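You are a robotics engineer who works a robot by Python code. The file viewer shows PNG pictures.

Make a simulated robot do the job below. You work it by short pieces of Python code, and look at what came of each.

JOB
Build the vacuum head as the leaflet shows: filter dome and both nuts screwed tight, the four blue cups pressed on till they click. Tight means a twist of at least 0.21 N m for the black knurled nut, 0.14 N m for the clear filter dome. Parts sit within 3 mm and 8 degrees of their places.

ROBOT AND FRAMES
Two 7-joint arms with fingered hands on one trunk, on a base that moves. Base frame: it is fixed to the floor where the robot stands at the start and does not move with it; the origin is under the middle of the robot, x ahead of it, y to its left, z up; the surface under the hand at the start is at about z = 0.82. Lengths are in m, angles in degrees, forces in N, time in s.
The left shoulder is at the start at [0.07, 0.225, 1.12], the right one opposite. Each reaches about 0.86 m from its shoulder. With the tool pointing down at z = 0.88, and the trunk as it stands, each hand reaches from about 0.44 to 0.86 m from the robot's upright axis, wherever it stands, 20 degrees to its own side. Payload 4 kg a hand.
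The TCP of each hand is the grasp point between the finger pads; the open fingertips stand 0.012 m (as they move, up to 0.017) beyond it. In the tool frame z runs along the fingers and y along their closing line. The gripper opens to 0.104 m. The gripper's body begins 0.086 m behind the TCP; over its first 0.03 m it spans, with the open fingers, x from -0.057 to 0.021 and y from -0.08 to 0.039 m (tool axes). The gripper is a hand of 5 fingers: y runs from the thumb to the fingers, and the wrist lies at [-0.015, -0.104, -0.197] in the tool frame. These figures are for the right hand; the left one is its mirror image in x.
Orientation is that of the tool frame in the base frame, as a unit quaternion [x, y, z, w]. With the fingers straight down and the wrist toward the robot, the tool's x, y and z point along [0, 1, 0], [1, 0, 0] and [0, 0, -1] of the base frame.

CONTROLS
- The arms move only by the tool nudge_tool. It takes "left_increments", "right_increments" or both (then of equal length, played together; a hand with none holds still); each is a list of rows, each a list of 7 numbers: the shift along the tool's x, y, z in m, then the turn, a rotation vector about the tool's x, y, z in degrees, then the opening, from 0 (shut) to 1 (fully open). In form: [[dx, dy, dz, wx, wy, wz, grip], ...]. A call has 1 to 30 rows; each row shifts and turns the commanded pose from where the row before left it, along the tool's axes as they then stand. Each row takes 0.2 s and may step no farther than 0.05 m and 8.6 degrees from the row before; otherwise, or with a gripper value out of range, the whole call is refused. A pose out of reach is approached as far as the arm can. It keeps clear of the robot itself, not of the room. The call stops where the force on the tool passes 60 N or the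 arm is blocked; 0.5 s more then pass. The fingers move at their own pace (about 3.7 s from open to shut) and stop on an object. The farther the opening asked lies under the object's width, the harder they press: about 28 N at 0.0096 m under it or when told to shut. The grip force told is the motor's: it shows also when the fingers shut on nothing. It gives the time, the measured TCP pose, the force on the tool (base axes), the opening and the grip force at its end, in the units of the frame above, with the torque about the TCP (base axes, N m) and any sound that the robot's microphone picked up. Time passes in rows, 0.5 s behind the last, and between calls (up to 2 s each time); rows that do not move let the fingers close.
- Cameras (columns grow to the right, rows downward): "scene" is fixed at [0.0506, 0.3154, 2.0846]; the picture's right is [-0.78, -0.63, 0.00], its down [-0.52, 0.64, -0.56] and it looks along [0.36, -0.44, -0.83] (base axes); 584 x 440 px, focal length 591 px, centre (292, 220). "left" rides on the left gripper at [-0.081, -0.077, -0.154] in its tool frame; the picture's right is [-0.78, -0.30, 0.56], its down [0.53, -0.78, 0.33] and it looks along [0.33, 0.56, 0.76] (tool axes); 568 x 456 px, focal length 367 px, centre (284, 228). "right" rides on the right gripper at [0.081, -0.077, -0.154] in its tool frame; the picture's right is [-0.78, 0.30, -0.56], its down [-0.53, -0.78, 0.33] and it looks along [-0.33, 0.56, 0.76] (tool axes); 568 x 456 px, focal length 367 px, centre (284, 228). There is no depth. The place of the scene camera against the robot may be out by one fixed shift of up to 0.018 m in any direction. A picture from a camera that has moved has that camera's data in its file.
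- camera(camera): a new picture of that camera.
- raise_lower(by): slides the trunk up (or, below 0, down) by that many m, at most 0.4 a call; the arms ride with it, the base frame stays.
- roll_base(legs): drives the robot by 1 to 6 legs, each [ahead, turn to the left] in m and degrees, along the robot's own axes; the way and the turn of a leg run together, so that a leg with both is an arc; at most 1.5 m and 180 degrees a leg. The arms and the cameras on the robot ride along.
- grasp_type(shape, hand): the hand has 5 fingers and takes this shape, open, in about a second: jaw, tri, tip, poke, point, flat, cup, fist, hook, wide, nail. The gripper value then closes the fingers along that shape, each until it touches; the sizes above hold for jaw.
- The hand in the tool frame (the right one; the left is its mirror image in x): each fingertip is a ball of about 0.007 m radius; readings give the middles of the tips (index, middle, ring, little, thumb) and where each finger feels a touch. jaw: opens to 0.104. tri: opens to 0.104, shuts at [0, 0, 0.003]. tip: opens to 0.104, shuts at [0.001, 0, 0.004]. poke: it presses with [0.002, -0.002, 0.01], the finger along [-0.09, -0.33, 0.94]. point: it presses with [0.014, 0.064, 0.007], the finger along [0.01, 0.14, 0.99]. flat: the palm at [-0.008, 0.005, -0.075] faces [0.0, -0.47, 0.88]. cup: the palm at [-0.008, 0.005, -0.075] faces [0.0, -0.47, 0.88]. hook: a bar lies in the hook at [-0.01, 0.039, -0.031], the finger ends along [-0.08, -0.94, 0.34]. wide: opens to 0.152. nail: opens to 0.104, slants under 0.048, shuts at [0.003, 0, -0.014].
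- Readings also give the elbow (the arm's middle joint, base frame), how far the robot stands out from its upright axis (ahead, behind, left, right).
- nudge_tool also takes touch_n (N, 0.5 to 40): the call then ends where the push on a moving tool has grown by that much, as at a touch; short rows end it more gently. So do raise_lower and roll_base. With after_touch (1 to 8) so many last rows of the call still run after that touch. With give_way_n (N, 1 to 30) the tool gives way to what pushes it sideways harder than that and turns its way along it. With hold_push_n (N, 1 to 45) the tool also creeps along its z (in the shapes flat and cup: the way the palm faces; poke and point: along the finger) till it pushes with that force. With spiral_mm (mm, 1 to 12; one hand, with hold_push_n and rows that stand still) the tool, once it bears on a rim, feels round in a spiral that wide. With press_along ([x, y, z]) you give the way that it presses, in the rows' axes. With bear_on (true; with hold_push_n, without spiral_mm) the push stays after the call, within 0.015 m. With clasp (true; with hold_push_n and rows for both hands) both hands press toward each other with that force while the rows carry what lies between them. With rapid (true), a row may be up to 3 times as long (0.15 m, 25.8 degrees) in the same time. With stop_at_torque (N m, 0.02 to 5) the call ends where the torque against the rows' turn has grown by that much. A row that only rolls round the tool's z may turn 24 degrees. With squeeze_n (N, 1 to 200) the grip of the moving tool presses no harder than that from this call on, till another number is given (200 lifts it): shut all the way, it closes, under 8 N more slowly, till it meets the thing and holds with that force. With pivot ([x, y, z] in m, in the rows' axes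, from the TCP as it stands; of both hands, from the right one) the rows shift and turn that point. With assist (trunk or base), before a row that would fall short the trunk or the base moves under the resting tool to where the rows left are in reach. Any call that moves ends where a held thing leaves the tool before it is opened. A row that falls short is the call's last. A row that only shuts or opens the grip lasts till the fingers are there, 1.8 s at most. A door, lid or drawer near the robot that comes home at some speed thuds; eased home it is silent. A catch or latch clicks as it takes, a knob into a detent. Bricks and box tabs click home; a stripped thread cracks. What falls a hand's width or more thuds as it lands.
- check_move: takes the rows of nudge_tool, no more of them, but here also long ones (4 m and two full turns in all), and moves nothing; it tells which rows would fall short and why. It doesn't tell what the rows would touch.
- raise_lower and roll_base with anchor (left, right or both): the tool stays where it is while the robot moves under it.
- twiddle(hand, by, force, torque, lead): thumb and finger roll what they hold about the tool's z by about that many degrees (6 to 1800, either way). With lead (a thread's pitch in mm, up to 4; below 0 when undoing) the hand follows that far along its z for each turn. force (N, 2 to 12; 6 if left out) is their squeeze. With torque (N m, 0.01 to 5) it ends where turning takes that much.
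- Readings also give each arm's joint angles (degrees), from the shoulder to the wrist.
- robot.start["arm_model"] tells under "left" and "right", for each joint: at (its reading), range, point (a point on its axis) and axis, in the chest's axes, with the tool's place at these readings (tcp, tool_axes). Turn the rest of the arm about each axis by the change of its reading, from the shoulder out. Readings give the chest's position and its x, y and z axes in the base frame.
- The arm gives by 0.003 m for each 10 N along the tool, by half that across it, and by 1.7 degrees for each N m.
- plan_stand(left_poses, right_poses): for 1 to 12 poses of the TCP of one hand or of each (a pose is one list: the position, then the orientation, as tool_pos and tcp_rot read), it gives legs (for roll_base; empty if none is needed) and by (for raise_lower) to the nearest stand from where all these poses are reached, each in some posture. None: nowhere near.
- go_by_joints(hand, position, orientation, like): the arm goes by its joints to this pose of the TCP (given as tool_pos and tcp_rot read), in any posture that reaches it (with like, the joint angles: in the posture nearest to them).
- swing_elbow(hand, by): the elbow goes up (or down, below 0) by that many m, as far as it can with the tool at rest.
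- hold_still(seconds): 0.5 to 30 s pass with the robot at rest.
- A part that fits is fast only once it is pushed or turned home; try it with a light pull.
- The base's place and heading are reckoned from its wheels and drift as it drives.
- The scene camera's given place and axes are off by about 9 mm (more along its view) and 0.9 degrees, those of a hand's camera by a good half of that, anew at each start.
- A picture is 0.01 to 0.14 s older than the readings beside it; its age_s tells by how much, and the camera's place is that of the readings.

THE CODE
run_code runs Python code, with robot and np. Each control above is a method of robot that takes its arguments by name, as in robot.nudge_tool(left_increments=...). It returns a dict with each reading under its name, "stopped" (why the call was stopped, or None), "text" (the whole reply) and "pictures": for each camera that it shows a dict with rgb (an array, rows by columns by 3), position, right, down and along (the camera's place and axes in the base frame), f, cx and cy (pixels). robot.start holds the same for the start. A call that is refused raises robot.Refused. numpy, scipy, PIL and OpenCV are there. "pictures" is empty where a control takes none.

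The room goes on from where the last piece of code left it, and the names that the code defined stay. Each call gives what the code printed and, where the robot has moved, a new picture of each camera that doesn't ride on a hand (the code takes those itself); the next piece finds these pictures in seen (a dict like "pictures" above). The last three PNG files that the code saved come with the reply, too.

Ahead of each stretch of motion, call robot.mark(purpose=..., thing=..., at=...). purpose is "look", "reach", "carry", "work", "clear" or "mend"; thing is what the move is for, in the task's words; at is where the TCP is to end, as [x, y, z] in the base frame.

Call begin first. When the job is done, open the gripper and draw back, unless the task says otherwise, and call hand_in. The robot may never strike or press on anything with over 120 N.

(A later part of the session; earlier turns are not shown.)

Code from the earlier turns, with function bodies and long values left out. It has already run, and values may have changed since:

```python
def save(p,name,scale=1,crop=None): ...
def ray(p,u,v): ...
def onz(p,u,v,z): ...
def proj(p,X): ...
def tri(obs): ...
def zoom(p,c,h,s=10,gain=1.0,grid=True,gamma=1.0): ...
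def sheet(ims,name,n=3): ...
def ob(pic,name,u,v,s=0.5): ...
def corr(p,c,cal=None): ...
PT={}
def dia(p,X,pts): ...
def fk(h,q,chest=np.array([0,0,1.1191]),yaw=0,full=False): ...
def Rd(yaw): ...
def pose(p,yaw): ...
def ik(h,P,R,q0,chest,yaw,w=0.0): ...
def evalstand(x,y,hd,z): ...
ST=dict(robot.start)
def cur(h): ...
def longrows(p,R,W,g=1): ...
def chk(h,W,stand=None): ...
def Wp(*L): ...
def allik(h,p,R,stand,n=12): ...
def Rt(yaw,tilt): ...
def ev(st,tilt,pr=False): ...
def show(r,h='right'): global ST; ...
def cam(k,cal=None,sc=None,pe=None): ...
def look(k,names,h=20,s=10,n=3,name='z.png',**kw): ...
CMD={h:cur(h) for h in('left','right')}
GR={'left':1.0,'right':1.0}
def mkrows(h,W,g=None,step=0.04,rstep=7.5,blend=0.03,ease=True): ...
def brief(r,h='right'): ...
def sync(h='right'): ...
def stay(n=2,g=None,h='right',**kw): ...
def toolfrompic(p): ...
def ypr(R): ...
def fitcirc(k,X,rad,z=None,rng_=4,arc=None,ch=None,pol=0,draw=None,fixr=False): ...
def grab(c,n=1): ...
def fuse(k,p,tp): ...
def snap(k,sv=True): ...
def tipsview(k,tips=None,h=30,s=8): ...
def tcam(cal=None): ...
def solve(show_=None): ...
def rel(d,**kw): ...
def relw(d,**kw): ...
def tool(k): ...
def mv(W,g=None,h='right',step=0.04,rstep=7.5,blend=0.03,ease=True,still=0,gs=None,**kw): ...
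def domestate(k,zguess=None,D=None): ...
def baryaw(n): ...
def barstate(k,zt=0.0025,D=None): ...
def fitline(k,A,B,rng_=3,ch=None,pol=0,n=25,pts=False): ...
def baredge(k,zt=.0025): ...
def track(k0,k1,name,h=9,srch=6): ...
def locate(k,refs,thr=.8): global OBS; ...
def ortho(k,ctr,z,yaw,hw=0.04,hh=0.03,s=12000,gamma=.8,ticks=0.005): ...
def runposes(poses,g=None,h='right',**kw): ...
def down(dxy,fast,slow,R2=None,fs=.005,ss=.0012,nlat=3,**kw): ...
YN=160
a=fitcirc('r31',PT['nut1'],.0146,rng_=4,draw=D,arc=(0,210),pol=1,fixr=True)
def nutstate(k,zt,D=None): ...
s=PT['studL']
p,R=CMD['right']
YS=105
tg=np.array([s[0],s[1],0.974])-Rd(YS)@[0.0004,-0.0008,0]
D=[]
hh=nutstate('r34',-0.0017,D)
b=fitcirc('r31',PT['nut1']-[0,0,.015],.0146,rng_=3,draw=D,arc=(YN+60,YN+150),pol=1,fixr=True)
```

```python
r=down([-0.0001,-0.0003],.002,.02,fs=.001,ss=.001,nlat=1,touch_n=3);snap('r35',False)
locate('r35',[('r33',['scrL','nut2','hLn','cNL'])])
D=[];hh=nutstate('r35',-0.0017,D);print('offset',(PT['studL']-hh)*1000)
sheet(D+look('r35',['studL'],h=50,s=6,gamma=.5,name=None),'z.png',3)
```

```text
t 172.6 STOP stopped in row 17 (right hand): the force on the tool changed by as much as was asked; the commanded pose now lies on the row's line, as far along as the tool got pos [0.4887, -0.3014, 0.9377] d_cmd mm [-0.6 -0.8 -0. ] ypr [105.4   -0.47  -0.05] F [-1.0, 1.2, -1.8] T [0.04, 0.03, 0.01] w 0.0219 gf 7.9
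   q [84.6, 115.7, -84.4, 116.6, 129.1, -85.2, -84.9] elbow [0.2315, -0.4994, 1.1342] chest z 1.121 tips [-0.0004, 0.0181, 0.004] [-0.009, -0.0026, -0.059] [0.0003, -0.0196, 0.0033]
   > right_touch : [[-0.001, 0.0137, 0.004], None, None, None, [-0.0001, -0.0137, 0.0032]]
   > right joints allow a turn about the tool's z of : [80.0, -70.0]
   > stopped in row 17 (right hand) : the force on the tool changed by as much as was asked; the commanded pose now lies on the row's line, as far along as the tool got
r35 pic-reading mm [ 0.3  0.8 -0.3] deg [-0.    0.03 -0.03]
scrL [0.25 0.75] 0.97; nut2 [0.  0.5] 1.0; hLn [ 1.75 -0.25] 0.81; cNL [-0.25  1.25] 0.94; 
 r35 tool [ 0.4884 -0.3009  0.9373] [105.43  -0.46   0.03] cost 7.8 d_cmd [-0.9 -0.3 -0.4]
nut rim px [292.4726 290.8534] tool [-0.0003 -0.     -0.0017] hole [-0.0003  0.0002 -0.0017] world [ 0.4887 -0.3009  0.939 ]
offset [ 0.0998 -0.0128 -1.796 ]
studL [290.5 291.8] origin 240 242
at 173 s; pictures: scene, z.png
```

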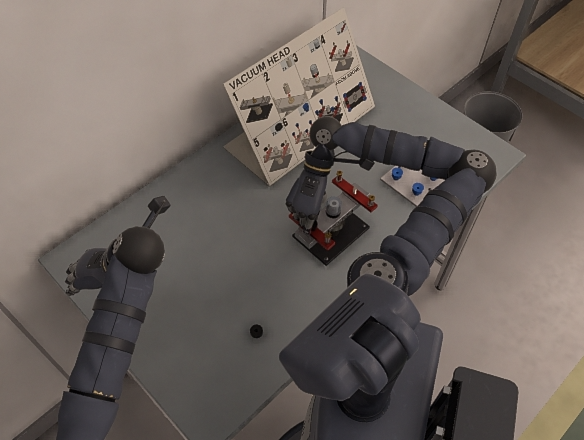

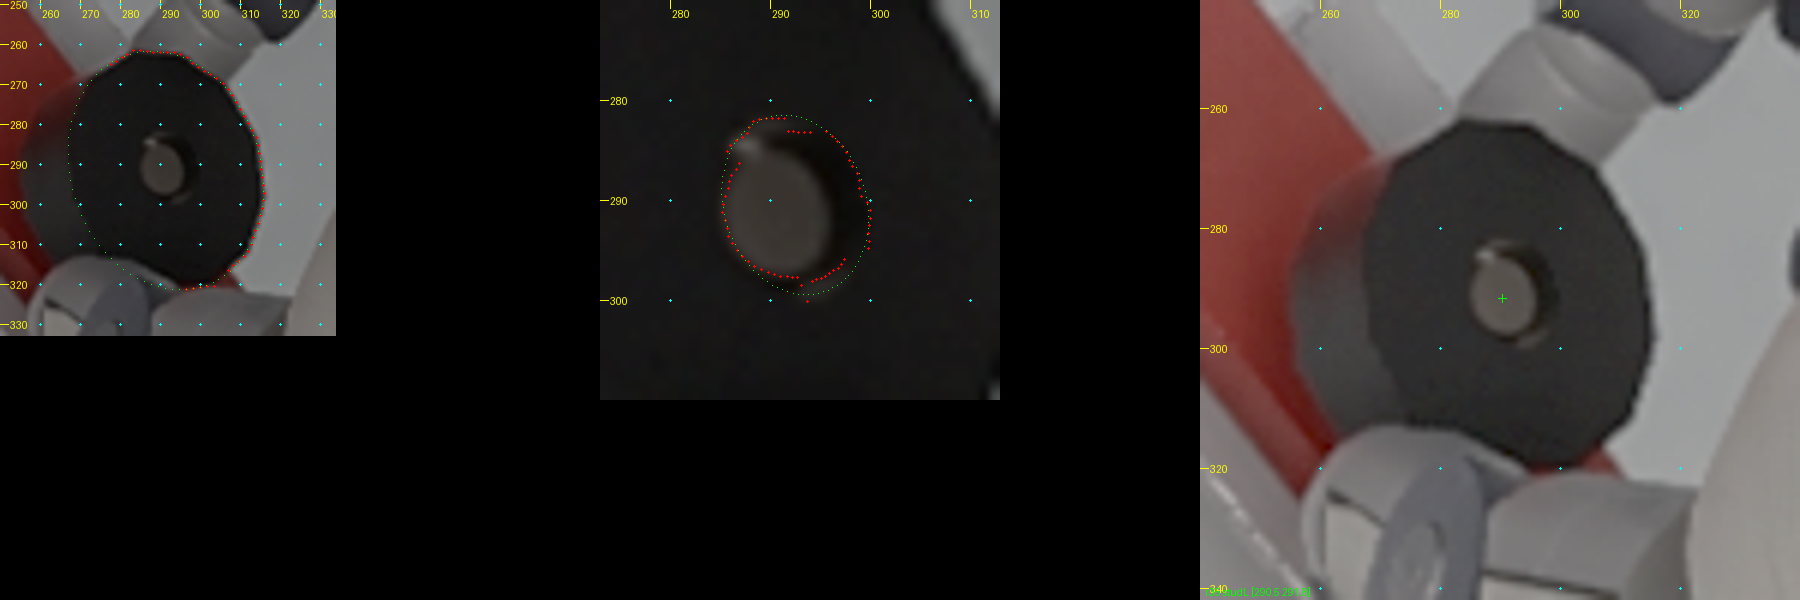

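```python
robot.mark(purpose='work',thing='black knurled nut',at=[0.489,-0.301,0.934])
r=robot.twiddle(hand='right',by=1150,force=7,torque=0.28,lead=1.5);brief(r);print(r['text'][-200:]);snap('r36')
locate('r36',[('r33',['scrL','nut2','cNL'])])
D=[];hh=nutstate('r36',-0.0017,D);print('offset',(PT['studL']-hh)*1000)
sheet(D[:1]+look('r36',['studL'],h=50,s=6,gamma=.5,name=None),'z.png',3)
```

```text
t 243.3   pos [0.4931, -0.3093, 0.9339] d_cmd mm [ 3.8 -8.7 -3.8] ypr [31.08 -0.99  0.36] F [0.4, 0.5, -0.5] T [0.0, 0.0, -0.02] w 0.0313 gf 0.0
   q [66.2, 139.0, -80.6, 137.5, 108.6, -35.5, -18.0] elbow [0.1241, -0.459, 1.2199] chest z 1.1211 tips [-0.0004, 0.022, 0.0041] [-0.0095, -0.0037, -0.0489] [0.0006, -0.0226, 0.0026]
   > right_mean force : [0.06, -0.67, 0.03]
   > fingers rolled : 980.0
   > strokes : 26
s out: [0.599, 0.27, 0.308, 0.531]
chest position: [0.0921, 0.0167, 1.1211]
chest axes: [[0.9312, 0.3645, -0.0001], [-0.3645, 0.9312, 0.0002], [0.0002, -0.0001, 1.0]]
fingers rolled: 980.0
strokes: 26
r36 pic-reading mm [0.6 0.3 1.8] deg [ 0.17 -0.25  0.06]
scrL [-2.    0.25] 0.57; cNL [6. 6.] 0.25; Traceback (most recent call last):
  File "code61", line 3, in <module>
    locate('r36',[('r33',['scrL','nut2','cNL'])])
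    ~~~~~~^^^^^^^^^^^^^^^^^^^^^^^^^^^^^^^^^^^^^^^
  File "code43", line 24, in locate
    s=least_squares(lambda e:np.r_[((proj(cam(k,pe={k:e}),X)-UV[:,:2])/UV[:,2:]).ravel(),e/[.0006,.0006,.0006,.0015,.0015,.0015]],np.zeros(6),x_scale=.001,loss='soft_l1',f_scale=2)
  File "code43", line 24, in <lambda>
    s=least_squares(lambda e:np.r_[((proj(cam(k,pe={k:e}),X)-UV[:,:2])/UV[:,2:]).ravel(),e/[.0006,.0006,.0006,.0015,.0015,.0015]],np.zeros(6),x_scale=.001,loss='soft_l1',f_scale=2)
                                     ~~~~^^^^^^^^^^^^^^^^^^^
  File "code3", line 10, in proj
    d=np.array(X)-np.array(p['position']); z=d@np.array(p['along'])
      ~~~~~~~~~~~^~~~~~~~~~~~~~~~~~~~~~~~
ValueError: operands could not be broadcast together with shapes (0,) (3,)
at 243 s; pictures: scene, r.png
```

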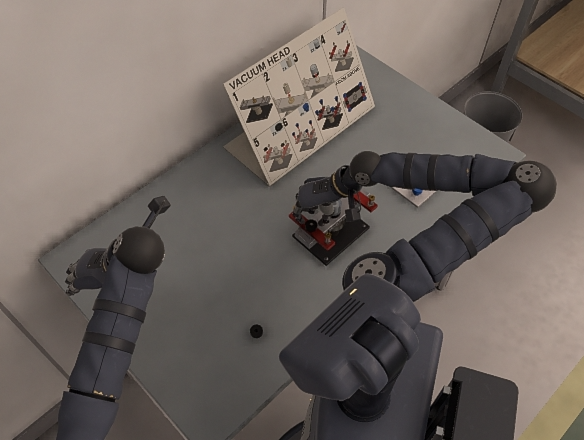

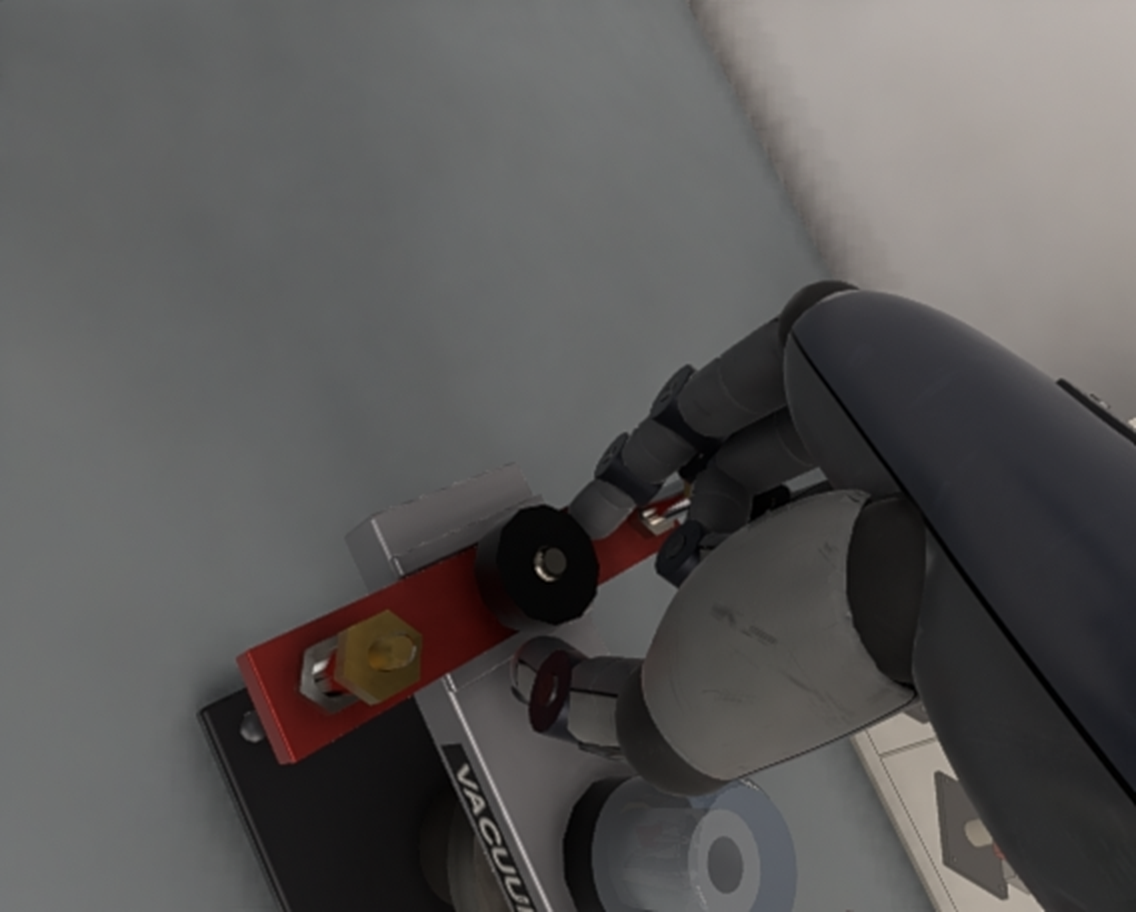

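```python
print(r['text']);print(r['stopped'])
D=[]
st=fitcirc('r36',onz(cam('r36'),277,281,.9372),.003,rng_=2,draw=D);print(st)
for z in(.934,.935,.936): print(z,fitcirc('r36',onz(cam('r36'),274,282,z),.0146,rng_=3,draw=D if z==.935 else None,arc=(-120,90),pol=1,fixr=True))
sheet(D+look('r36',['studL'],h=50,s=6,gamma=.5,name=None),'z.png',3)
```

```text
time_s: 243.3
left_tool_pos: [0.6098, 0.1304, 1.1301]
left_tcp_rot: [0.564, 0.826, 0.0, 0.0]
left_force: [0.1, 0.1, 0.5]
left_mean force: [-0.08, -0.09, -0.17]
left_wrist_torque: [0.07, 0.0, -0.04]
left_width: 0.1037
left_grasp_force: 0.1
left_shape: jaw
left_fingertips: [[-0.0056, 0.0583, 0.0025], [0.0109, 0.059, 0.0039], [0.0283, 0.0594, -0.0004], [0.0437, 0.0579, -0.0187], [0.0007, -0.0589, 0.0022]]
left_joint angles: [111.4, 4.0, -78.6, 84.7, -106.6, 98.4, -102.0]
left_elbow: [0.3597, 0.3658, 1.2462]
right_tool_pos: [0.4931, -0.3093, 0.9339]
right_tcp_rot: [0.492, 0.871, 0.007, 0.006]
right_force: [0.4, 0.5, -0.5]
right_mean force: [0.06, -0.67, 0.03]
right_wrist_torque: [0.0, 0.0, -0.02]
right_width: 0.0313
right_grasp_force: 0.0
right_shape: tip
right_fingertips: [[-0.0004, 0.022, 0.0041], [-0.0095, -0.0037, -0.0489], [-0.0248, -0.0068, -0.0569], [-0.0361, -0.0081, -0.0632], [0.0006, -0.0226, 0.0026]]
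right_joint angles: [66.2, 139.0, -80.6, 137.5, 108.6, -35.5, -18.0]
right_elbow: [0.1241, -0.459, 1.2199]
trunk travel left (down, up): [-0.617, 0.323]
robot x, y, heading: [0.0917, 0.0206, 21.3]
stands out: [0.599, 0.27, 0.308, 0.531]
chest position: [0.0921, 0.0167, 1.1211]
chest axes: [[0.9312, 0.3645, -0.0001], [-0.3645, 0.9312, 0.0002], [0.0002, -0.0001, 1.0]]
fingers rolled: 980.0
strokes: 26
None
(array([276.9721, 281.6835]), array([ 0.4878, -0.3013,  0.9372]), np.float64(0.0036847761527805823), np.float64(0.2310318429531602))
0.934 (array([275.391 , 281.4091]), array([ 0.4895, -0.3012,  0.934 ]), 0.0146, np.float64(0.12713682897063858))
0.935 (array([275.1953, 281.441 ]), array([ 0.4886, -0.301 ,  0.935 ]), 0.0146, np.float64(0.13361821009114094))
0.936 (array([275.0113, 281.5   ]), array([ 0.4878, -0.3008,  0.936 ]), 0.0146, np.float64(0.13499979145532687))
studL [278.  279.9] origin 228 230
at 243 s; pictures: z.png
```

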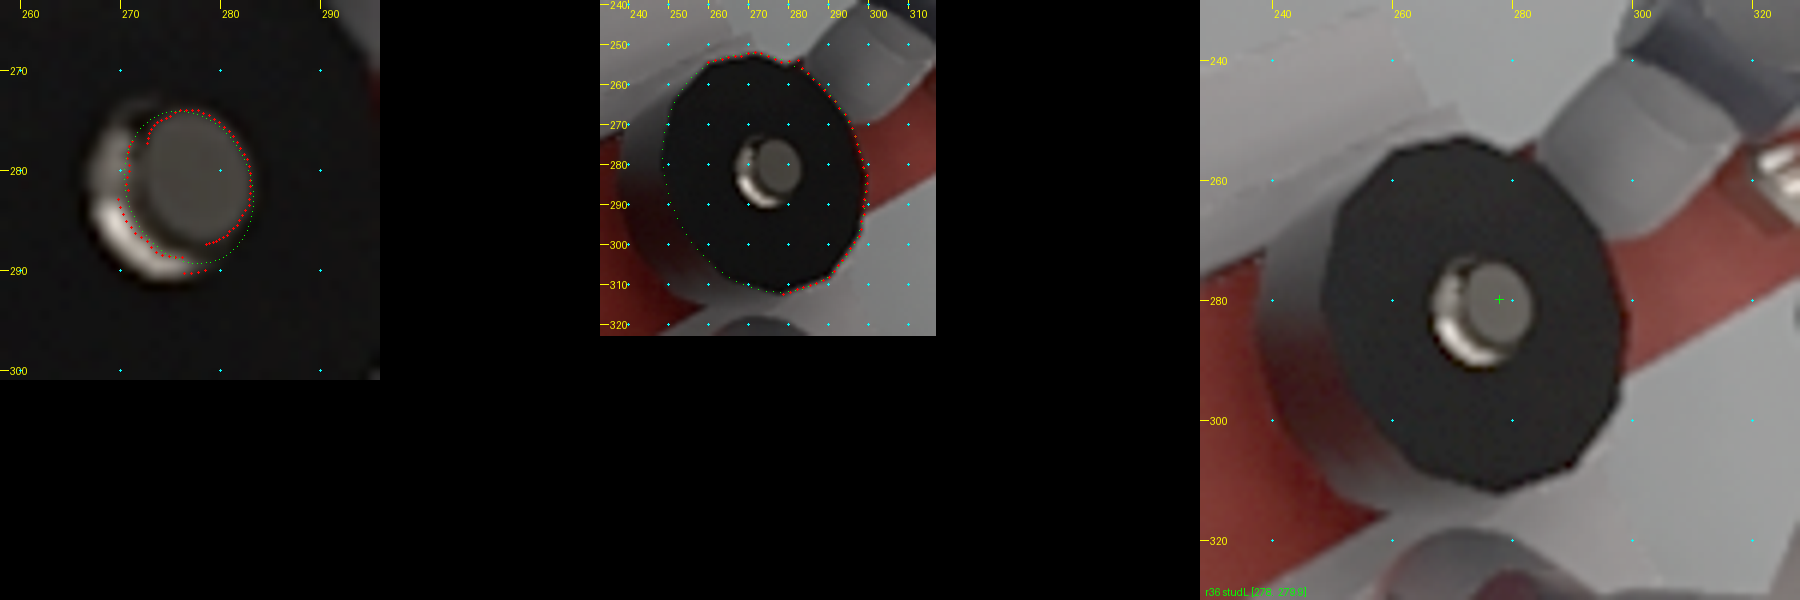

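```python
import re,ast
def tipsat(row):
    t=robot.check_move(right_increments=[row])['text'];return t.split('\n')[0],np.array(ast.literal_eval(t.split('(base frame): ')[1].split('\n')[0]))
tp=np.array(ST['right_fingertips']);P,R=cur('right')
for row in([0,0,0,0,0,0,.31],[0,0,-.1,0,0,0,.31],[0,.2,-.1,0,0,0,.31]):
    s_,T=tipsat(row);print(s_[:60],((T-(P+R@np.array(row[:3])+tp@R.T)).mean(0)*1000).round(1))
```

```text
every row is in reach [0.7 0.1 1.1]
every row is in reach [0.8 0.7 1.1]
every row is in reach [1.  0.5 0.3]
at 243 s; pictures: scene
```

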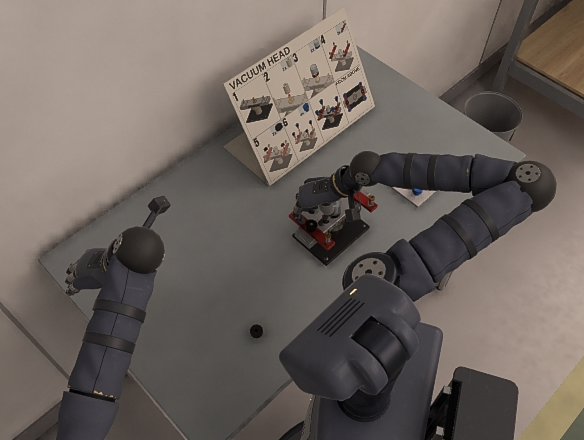

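```python
def resync():
    tp=np.array(ST['right_fingertips']);P,R=cur('right');s_,T=tipsat([0,0,0,0,0,0,GR['right']]);d=(T-(P+tp@R.T)).mean(0);print('cmd-meas',(d*1000).round(1),'cmd-old',((P+d-CMD['right'][0])*1000).round(1));return P+d,R
GR['right']=0.31;CMD['right']=resync()
s=PT['studL'];p,R=CMD['right'];YT=120
robot.mark(purpose='work',thing='black knurled nut',at=[s[0],s[1],0.9335])
tg=np.array([s[0],s[1],0.9335])-Rd(YT)@[0.0,-0.0005,0]
r=mv([(p+[0,0,0.042],35),(tg+[0,0,0.047],YT)],g=0.45,step=0.025,blend=0.01,gs=[.33,.36])
r=robot.grasp_type(shape='tri',hand='right');brief(r);GR['right']=1.0
r=down([0,0],.044,.003,g=0.45,fs=.004,touch_n=3);snap('r37')
D=[];P,R=tool('r37');hh=nutstate('r37',P[2]-.935,D);print(P-CMD['right'][0]);resync()
sheet(D[:1]+look('r37',['studL'],h=50,s=6,gamma=.5,name=None),'z.png',3)
```

```text
cmd-meas [0.7 0.1 1.1] cmd-old [ 4.5 -8.6 -2.7]
t 246.9   pos [0.4878, -0.3, 0.9802] d_cmd mm [-0.8  0.5 -0.3] ypr [119.91   0.1   -0.5 ] F [0.0, 0.3, -0.2] T [-0.02, -0.01, 0.02] w 0.0467 gf 0.0
   q [77.4, 110.5, -71.0, 113.1, 133.7, -97.0, -90.8] elbow [0.2652, -0.4967, 1.1472] chest z 1.1211 tips [-0.0002, 0.0294, 0.0043] [-0.0091, -0.0043, -0.0464] [0.0003, -0.0317, 0.0025]
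   > right joints allow a turn about the tool's z of : [100.0, -40.0]
t 247.8   pos [0.4877, -0.3001, 0.9802] d_cmd mm [-0.9  0.4 -0.3] ypr [119.8    0.13  -0.39] F [-0.1, -0.2, 0.0] T [0.01, -0.01, -0.02] w 0.0941 gf 0.0
   q [77.4, 110.5, -71.0, 113.2, 133.7, -97.0, -90.7] elbow [0.2652, -0.4967, 1.1472] chest z 1.1211 tips [0.0079, 0.0577, 0.0021] [-0.0087, 0.0516, 0.0045] [-0.0002, -0.0585, 0.0017]
t 251.3   pos [0.4892, -0.3015, 0.9333] d_cmd mm [ 0.6 -1.  -0.2] ypr [119.8    0.13  -0.39] F [1.0, -0.3, 1.1] T [-0.01, -0.03, 0.03] w 0.0465 gf 0.0
   q [74.7, 110.9, -77.9, 114.0, 130.6, -89.8, -96.2] elbow [0.2639, -0.4933, 1.1528] chest z 1.121 tips [0.0084, 0.0307, 0.0034] [-0.0094, 0.0297, 0.0034] [0.0003, -0.0315, 0.0029]
   > right joints allow a turn about the tool's z of : [100.0, -60.0]
r37 pic-reading mm [0.3 0.  1.2] deg [0.13 0.05 0.02]
nut rim px [292.2502 288.0687] tool [-0.      0.0015 -0.0011] hole [ 0.      0.0016 -0.0011] world [ 0.4887 -0.3001  0.935 ]
[ 0.0008 -0.001   0.0004]
cmd-meas [-0.8  1.   0. ] cmd-old [-0.2 -0.  -0.2]
studL [294.  288.3] origin 244 238
at 251 s; pictures: scene, r.png, z.png
```

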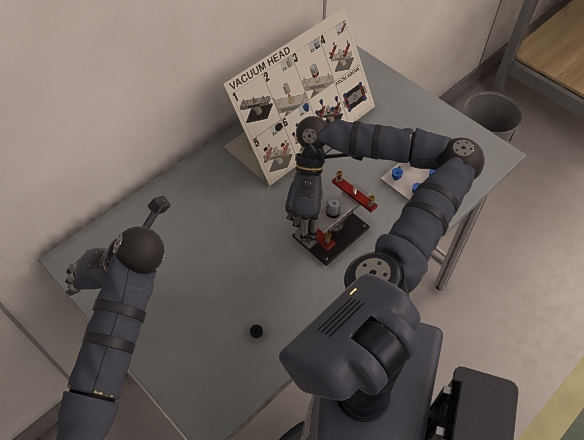

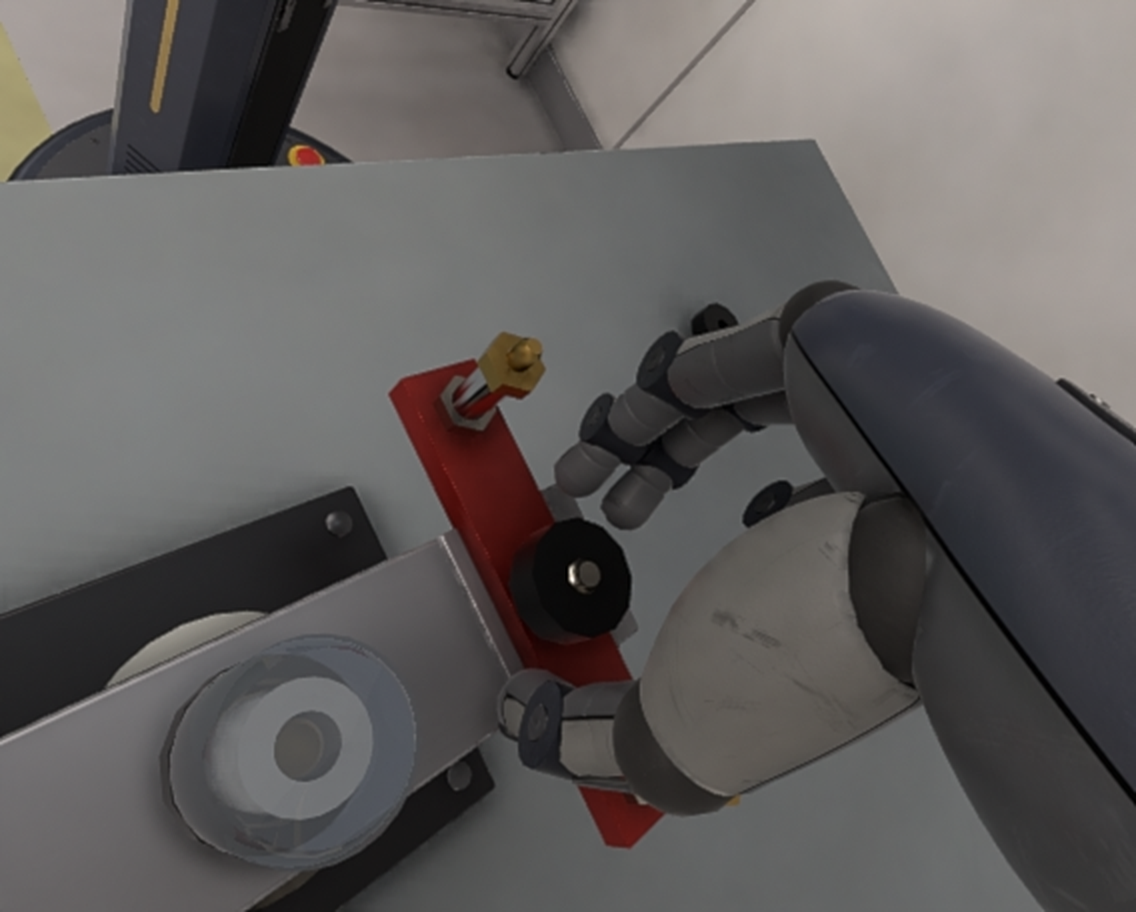

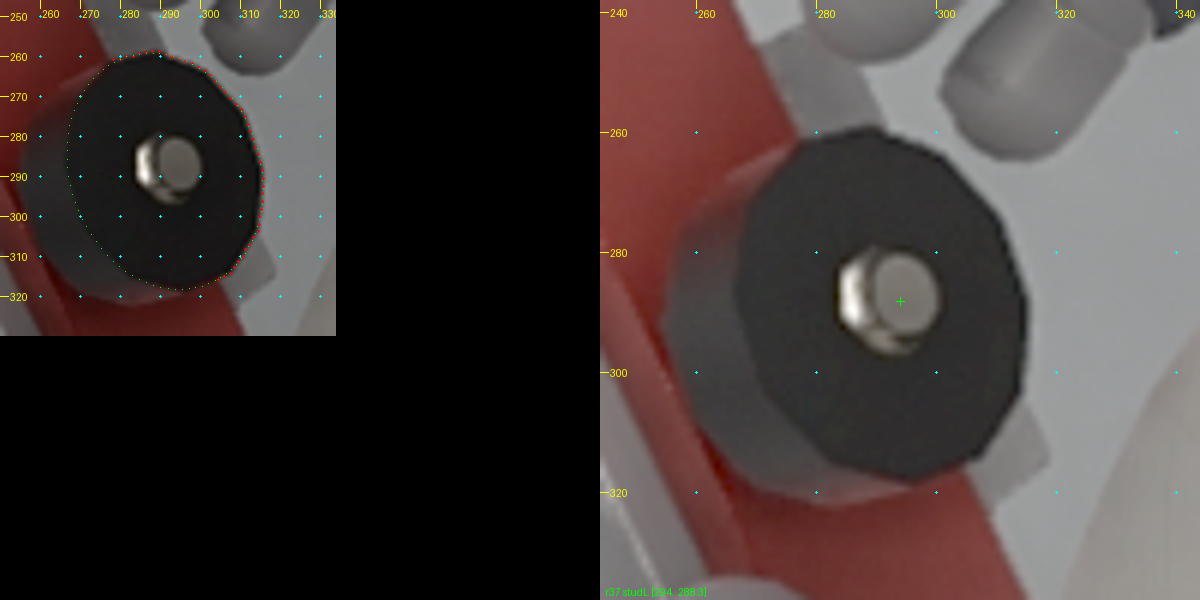

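```python
def nutangle(k,X,arc):
    from scipy.ndimage import map_coordinates,gaussian_filter1d
    c=cam(k);g=c['rgb'].astype(float).mean(2);th=np.radians(np.arange(arc[0],arc[1],1.5));rr=np.arange(.0128,.0165,.00002)
    S=proj(c,X+rr[None,:,None]*np.c_[np.cos(th),np.sin(th),0*th][:,None]);v=map_coordinates(g,[S[...,1]-.5,S[...,0]-.5],order=3)
    e=rr[gaussian_filter1d(v,8,axis=1,order=1).argmax(1)];best=[]
    for a in np.arange(0,30,.25):
        m=1/np.cos((th-np.radians(a))%np.radians(30)-np.radians(15));A=np.c_[np.cos(th),np.sin(th),np.cos(2*th),np.sin(2*th),0*th+1];y=e-.0143*m
        best.append((np.abs(y-A@np.linalg.lstsq(A,y,rcond=None)[0]).mean()*1000,a))
    return min(best),max(best)[0]
def nutinfo(k,z=.935):
    P,R=tool(k);X=nutstate(k,P[2]-z);y=ypr(R)[0];print('   corner angle',nutangle(k,X,(y-150,y+50)))
nutinfo('r37')
r=rel([0,0.001,0],g=0,still=4,squeeze_n=22)
def turn(deg,per=1.5,tq=0.27,piv=(0,0.0005,0)):
    n=int(round(deg/per));r=robot.nudge_tool(right_increments=[[0,0,0,0,0,per,GR['right']]]*n,stop_at_torque=tq,pivot=list(piv));brief(r);CMD['right']=resync();return r
r=turn(24);snap('r38',False);nutinfo('r38')
look('r38',['studL'],h=60,s=7,gamma=.5)
```

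```text
nut rim px [292.2502 288.0687] tool [-0.      0.0015 -0.0011] hole [ 0.      0.0016 -0.0011] world [ 0.4887 -0.3001  0.935 ]
   corner angle ((np.float64(0.046226112256305504), np.float64(27.75)), np.float64(0.23999383898132606))
t 252.7   pos [0.4894, -0.3009, 0.9332] d_cmd mm [ 1.3 -1.3 -0.3] ypr [119.8    0.13  -0.39] F [-0.1, 0.2, 0.3] T [-0.04, -0.01, 0.01] w 0.0223 gf 22.2
   q [74.7, 110.9, -77.9, 114.2, 130.5, -89.6, -96.1] elbow [0.2639, -0.4933, 1.1528] chest z 1.121 tips [0.0077, 0.0167, 0.0042] [-0.0092, 0.0153, 0.0037] [-0.0007, -0.0211, 0.0031]
   > right_mean force : [-0.03, 0.15, -0.02]
   > right_touch : [[0.0071, 0.0116, 0.0037], [-0.0073, 0.0114, 0.0044], None, None, [0.0008, -0.0165, 0.0027]]
   > right joints allow a turn about the tool's z of : [100.0, -60.0]
t 256.8 STOP stopped in row 11 (right hand): the torque grew by the amount asked; the commanded pose is now the measured one pos [0.4861, -0.3002, 0.9319] d_cmd mm [-2.  -0.6 -1.6] ypr [105.52   0.28  -0.5 ] F [-3.7, -1.9, 0.1] T [-0.05, 0.0, 0.23] w 0.0184 gf 22.0
   q [74.3, 115.9, -78.8, 116.7, 131.5, -81.6, -87.5] elbow [0.2366, -0.4972, 1.1598] chest z 1.1211 tips [0.0084, 0.0148, 0.0042] [-0.0092, 0.0162, 0.0036] [-0.0001, -0.019, 0.0028]
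   > right_touch : [[0.0058, 0.0111, 0.0039], [-0.0093, 0.0121, 0.0041], None, None, [-0.0009, -0.0141, 0.0035]]
   > right joints allow a turn about the tool's z of : [80.0, -70.0]
   > stopped in row 11 (right hand) : the torque grew by the amount asked; the commanded pose is now the measured one
cmd-meas [ 0.9 -0.2  1. ] cmd-old [-1.1 -0.8 -0.6]
r38 pic-reading mm [-0.3 -1.6  3.6] deg [ 0.14 -0.06  0.07]
nut rim px [295.2798 292.4506] tool [-0.0023  0.0002 -0.0013] hole [-0.0022  0.0001 -0.0013] world [ 0.4881 -0.3002  0.935 ]
   corner angle ((np.float64(0.23274281448394513), np.float64(25.75)), np.float64(0.3250505476143736))
studL [298.2 293.7] origin 238 234
at 257 s; pictures: scene, z.png
```

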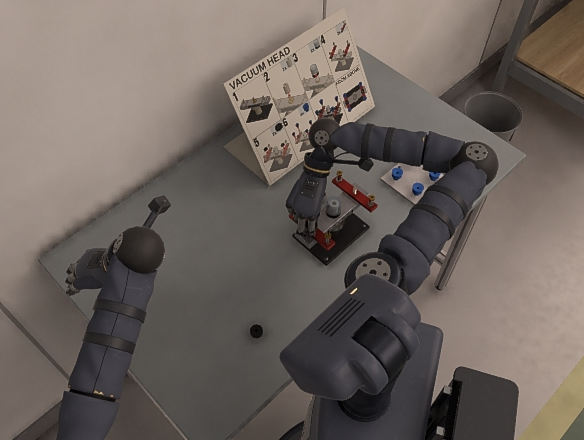

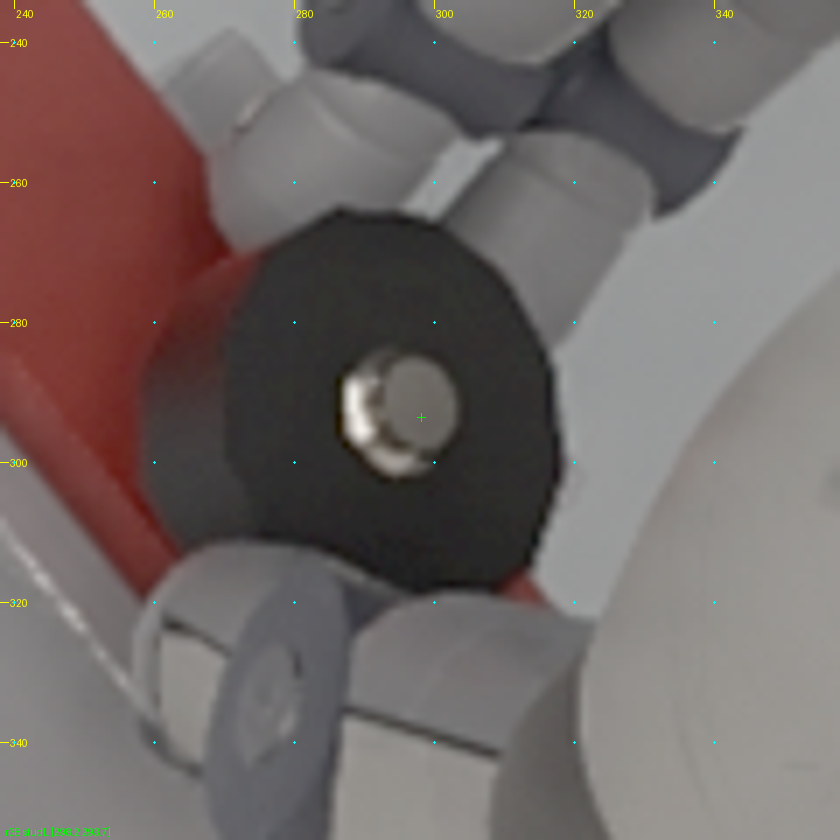

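```python
r=turn(4,per=1.0,tq=0.07)
T=[r['right_wrist_torque'][2]]
r=robot.hold_still(seconds=0.5);T.append(r['right_wrist_torque'][2]);brief(r);print(T)
snap('r39',False)
sheet([ortho(k,nutstate(k,tool(k)[0][2]-.935),.935,0,hw=.02,hh=.02,s=10000,gamma=.45) for k in('r37','r38','r39')],'z.png',3)
```

```text
t 258.1   pos [0.4857, -0.3012, 0.9321] d_cmd mm [-1.3 -0.8 -0.8] ypr [101.71   0.4   -0.62] F [-1.8, -2.4, -0.5] T [-0.01, 0.01, 0.27] w 0.0181 gf 22.0
   q [74.2, 117.3, -79.0, 117.5, 131.5, -79.4, -85.1] elbow [0.228, -0.4968, 1.1622] chest z 1.121 tips [0.0079, 0.0141, 0.0045] [-0.009, 0.0172, 0.0041] [-0.0016, -0.019, 0.0023]
   > right_touch : [[0.0063, 0.0116, 0.0034], [-0.0091, 0.0127, 0.0038], None, None, [-0.0005, -0.0142, 0.0029]]
   > right joints allow a turn about the tool's z of : [80.0, -80.0]
cmd-meas [0.8 0.6 0.9] cmd-old [-0.4 -0.2  0.1]
t 258.6   pos [0.4856, -0.3012, 0.9321] d_cmd mm [-0.9 -0.6 -0.9] ypr [101.71   0.4   -0.62] F [-2.8, -1.4, 0.9] T [0.02, 0.05, 0.25] w 0.0181 gf 21.8
   q [74.2, 117.3, -79.0, 117.6, 131.5, -79.3, -85.0] elbow [0.2274, -0.4978, 1.1665] chest z 1.1211 tips [0.0079, 0.0141, 0.0045] [-0.009, 0.0172, 0.0041] [-0.0016, -0.019, 0.0023]
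   > right_mean force : [-2.65, -1.36, -0.08]
   > right_touch : [[0.0063, 0.0104, 0.0034], [-0.0087, 0.012, 0.0038], None, None, [0.0, -0.0148, 0.0027]]
[0.27, 0.25]
r39 pic-reading mm [0.9 0.8 1.6] deg [ 0.04 -0.18  0.11]
nut rim px [292.2502 288.0687] tool [-0.      0.0015 -0.0011] hole [ 0.      0.0016 -0.0011] world [ 0.4887 -0.3001  0.935 ]
nut rim px [295.2798 292.4506] tool [-0.0023  0.0002 -0.0013] hole [-0.0022  0.0001 -0.0013] world [ 0.4881 -0.3002  0.935 ]
nut rim px [296.405  293.5115] tool [-0.0026 -0.0004 -0.0021] hole [-0.0026 -0.0004 -0.0021] world [ 0.4887 -0.3006  0.935 ]
at 259 s; pictures: scene, z.png
```

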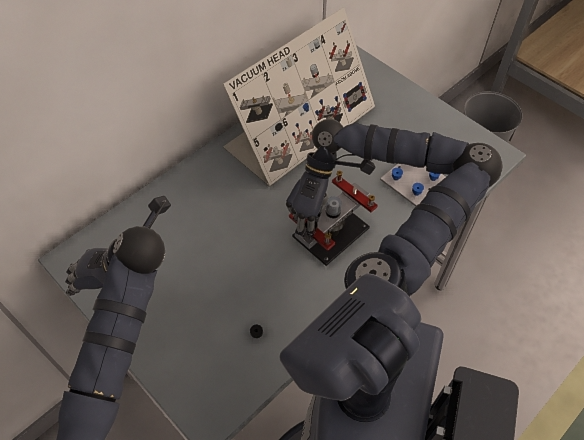

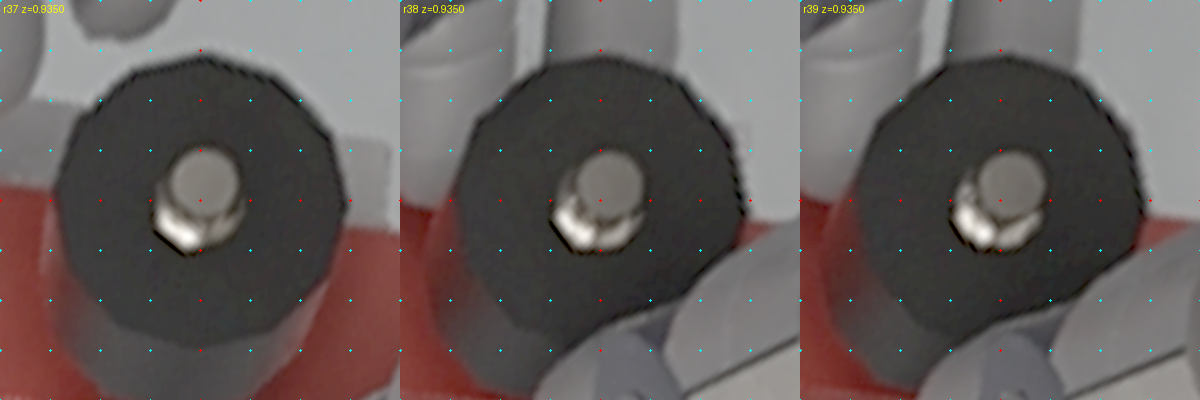

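```python
n2=PT['nut2']
for k,arc in(('r11',(-20,170)),('r26',(-20,170)),('r33',(0,190)),('l0',(0,360))):
    X=fitcirc(k,n2,.0146,rng_=2,arc=arc,pol=1,fixr=True)[1];print(k,X,nutangle(k,X,arc))
robot.mark(purpose='clear',thing='black knurled nut',at=[0.487,-0.301,0.99])
r=stay(1,g=0.42)
```

```text
r11 [ 0.4478 -0.0519  0.8359] ((np.float64(0.25700366849390643), np.float64(6.25)), np.float64(0.3691740229994412))
r26 [ 0.4477 -0.0522  0.8359] ((np.float64(0.10076322030806016), np.float64(4.75)), np.float64(0.23277094088717215))
r33 [ 0.4482 -0.0521  0.8359] ((np.float64(0.14060038595569477), np.float64(4.25)), np.float64(0.3306559593008879))
l0 [ 0.448  -0.0515  0.8359] ((np.float64(0.31110154236903553), np.float64(5.0)), np.float64(0.39442594785511476))
t 260.1   pos [0.4863, -0.2996, 0.9321] d_cmd mm [-0.2  1.  -0.9] ypr [101.14   0.28  -0.72] F [0.3, 0.3, -0.4] T [-0.01, 0.02, 0.03] w 0.0436 gf 0.1
   q [74.1, 117.3, -79.0, 117.6, 131.5, -78.9, -84.5] elbow [0.2305, -0.4918, 1.1634] chest z 1.1211 tips [0.0077, 0.029, 0.0036] [-0.0091, 0.029, 0.0044] [0.0003, -0.0299, 0.0025]
   > right_mean force : [-0.9, -0.45, -0.03]
   > right joints allow a turn about the tool's z of : [80.0, -80.0]
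at 260 s; pictures: scene
```

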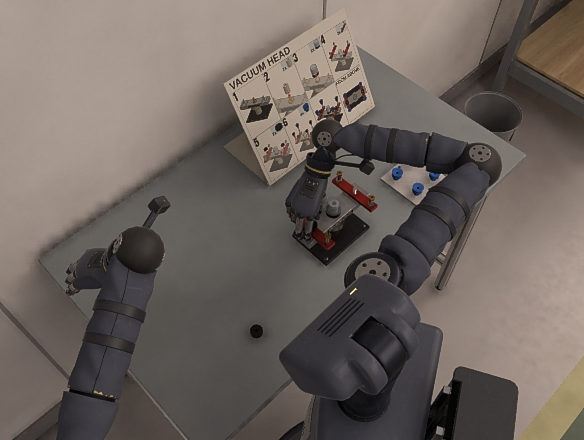

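```python
p,R=CMD['right'];YN=140
robot.mark(purpose='reach',thing='black knurled nut',at=[n2[0],n2[1],0.834])
tg=np.array([0.4479,-0.0519,0.8343])-Rd(YN)@[0.0002,-0.001,0]
r=mv([(p+[0,0,0.06],102),(tg+[0.01,-0.09,0.14],130),(tg+[0,0,0.06],YN)],g=0.55,blend=0.018,step=0.035,gs=[.42,.42,.45])
r=robot.grasp_type(shape='tip',hand='right');brief(r);GR['right']=1.0;snap('r40')
P,R=tool('r40');nutstate('r40',P[2]-.8359);print(P-CMD['right'][0]);resync()
```

```text
t 263.1   pos [0.4512, -0.0525, 0.8921] d_cmd mm [ 3.9 -1.4 -2.2] ypr [139.54  -0.3   -0.11] F [0.3, -0.7, 0.5] T [0.01, -0.01, 0.0] w 0.0557 gf 0.0
   q [67.9, 70.8, -71.9, 129.7, 115.4, -74.7, -64.3] elbow [0.4619, -0.4093, 1.0826] chest z 1.1214 tips [0.0085, 0.0345, 0.0042] [-0.0077, 0.0362, 0.0042] [0.0008, -0.036, 0.0033]
   > right joints allow a turn about the tool's z of : [40.0, -160.0]
t 264.0   pos [0.4514, -0.0526, 0.892] d_cmd mm [ 4.1 -1.5 -2.3] ypr [139.54  -0.15  -0.06] F [-0.1, 0.3, 0.2] T [-0.02, 0.02, 0.03] w 0.0983 gf 0.0
   q [67.9, 70.9, -71.9, 129.7, 115.4, -74.7, -64.4] elbow [0.4619, -0.4093, 1.0826] chest z 1.1214 tips [0.0002, 0.0578, 0.0029] [-0.0091, -0.0038, -0.0437] [0.0002, -0.0593, 0.0025]
r40 pic-reading mm [-0.8  0.6  1. ] deg [ 0.11 -0.02  0.16]
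nut rim px [232.9162 304.0024] tool [0.0039 0.0023 0.0566] hole [0.0037 0.0025 0.0566] world [ 0.4469 -0.0539  0.8359]
[ 0.0037 -0.0012 -0.0018]
cmd-meas [-1.4  2.2  2.5] cmd-old [2.8 0.7 0.2]
at 264 s; pictures: scene, r.png
```

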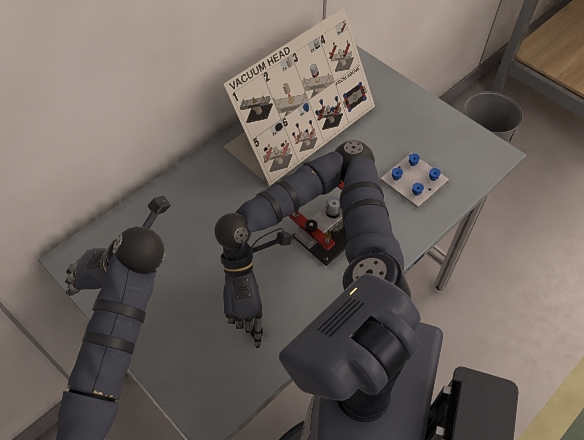

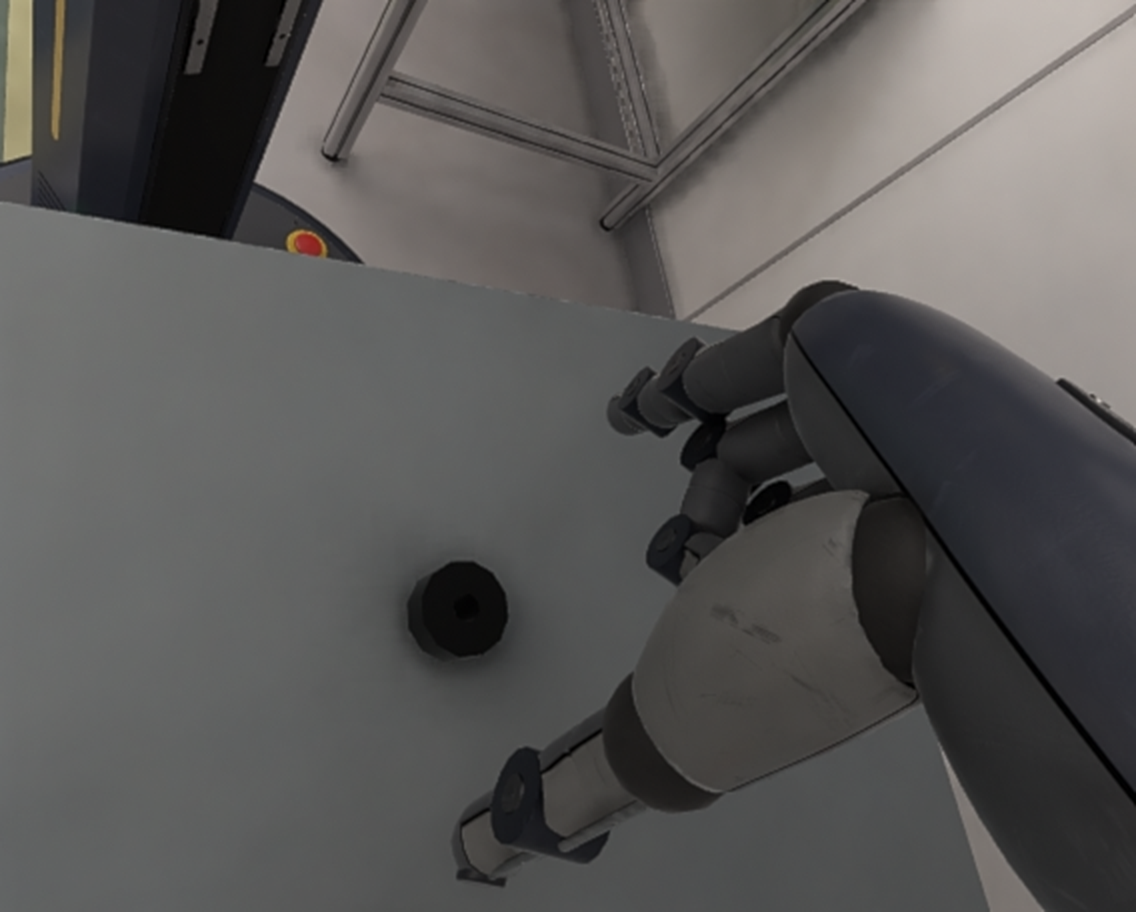

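```python
def resync():
    g=GR['right'];tp=np.array(ST['right_fingertips']);T0=tipsat([0,0,0,0,0,0,g])[1]
    x=(tipsat([1,0,0,0,0,0,g])[1]-T0).mean(0);z=-(tipsat([0,0,-1,0,0,0,g])[1]-T0).mean(0)
    U,_,Vt=np.linalg.svd(np.c_[x,np.cross(z,x),z]);R=U@Vt;P=(T0-tp@R.T).mean(0)
    print('cmd',P,ypr(R),'cmd-meas',((P-cur('right')[0])*1000).round(1),'cmd-old',((P-CMD['right'][0])*1000).round(1));return P,R
CMD['right']=resync()
tg=np.array([0.4472,-0.0528,0.8352])-Rd(YN)@[0.0002,-0.001,0]
r=mv([(tg,YN)],g=0.45,step=0.006,ease=False,touch_n=3);snap('r41',False)
P,R=tool('r41');D=[];X=nutstate('r41',P[2]-.8359,D);e=R.T@(X-P);print(P-CMD['right'][0])
if not r['stopped'] and np.abs(e[:2]).max()<0.004:
    r=rel([e[0]-0.0002,e[1]+0.0008,e[2]+0.0017],g=0,still=4,squeeze_n=8);snap('r42',False);P,R=tool('r42');nutstate('r42',P[2]-.8359,D)
    D+=look('r42',['nut2'],h=50,s=4,gamma=.5,name=None)
sheet(D,'z.png',5)
```

```text
cmd [ 0.4501 -0.0503  0.8945] [139.46  -0.22   0.01] cmd-meas [-1.3  2.3  2.5] cmd-old [2.8 0.8 0.2]
t 266.7   pos [0.4456, -0.0514, 0.8352] d_cmd mm [-1.   0.6  0. ] ypr [140.05  -0.15  -0.06] F [0.2, -0.4, 0.1] T [-0.03, 0.02, 0.0] w 0.0465 gf 0.2
   q [60.7, 70.1, -75.7, 128.4, 108.1, -69.3, -68.7] elbow [0.4568, -0.4045, 1.0658] chest z 1.1214 tips [-0.0001, 0.0298, 0.0033] [-0.0091, -0.0035, -0.0469] [0.0003, -0.0305, 0.0035]
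   > right joints allow a turn about the tool's z of : [50.0, -170.0]
r41 pic-reading mm [ 1.7 -1.6  2.2] deg [-0.04 -0.06  0.15]
nut rim px [290.7152 293.1062] tool [-0.0009 -0.0005  0.0004] hole [-0.0012 -0.0005  0.0004] world [ 0.4474 -0.0518  0.8359]
[-0.0001 -0.0002  0.0011]
t 268.2   pos [0.4474, -0.0506, 0.8332] d_cmd mm [0.4 0.3 0.1] ypr [140.05  -0.15  -0.06] F [0.4, -0.2, -0.4] T [0.0, 0.03, -0.01] w 0.0258 gf 7.8
   q [60.5, 69.8, -75.8, 128.1, 107.8, -69.1, -68.7] elbow [0.4583, -0.4053, 1.0654] chest z 1.1214 tips [0.0, 0.02, 0.0042] [-0.0091, -0.0035, -0.0469] [-0.0003, -0.0206, 0.0032]
   > right_mean force : [-0.26, 0.14, 0.01]
   > right_touch : [[0.0013, 0.0139, 0.0035], None, None, None, [-0.0015, -0.0135, 0.0033]]
   > right joints allow a turn about the tool's z of : [50.0, -170.0]
r42 pic-reading mm [-0.2 -0.3  0.9] deg [ 0.18 -0.04  0.04]
nut rim px [291.4418 290.1838] tool [ 0.0006 -0.0003 -0.0022] hole [ 0.0005 -0.0003 -0.0022] world [ 0.4471 -0.0514  0.8359]
nut2 [291.7 291.8] origin 242 242
at 268 s; pictures: scene, z.png
```

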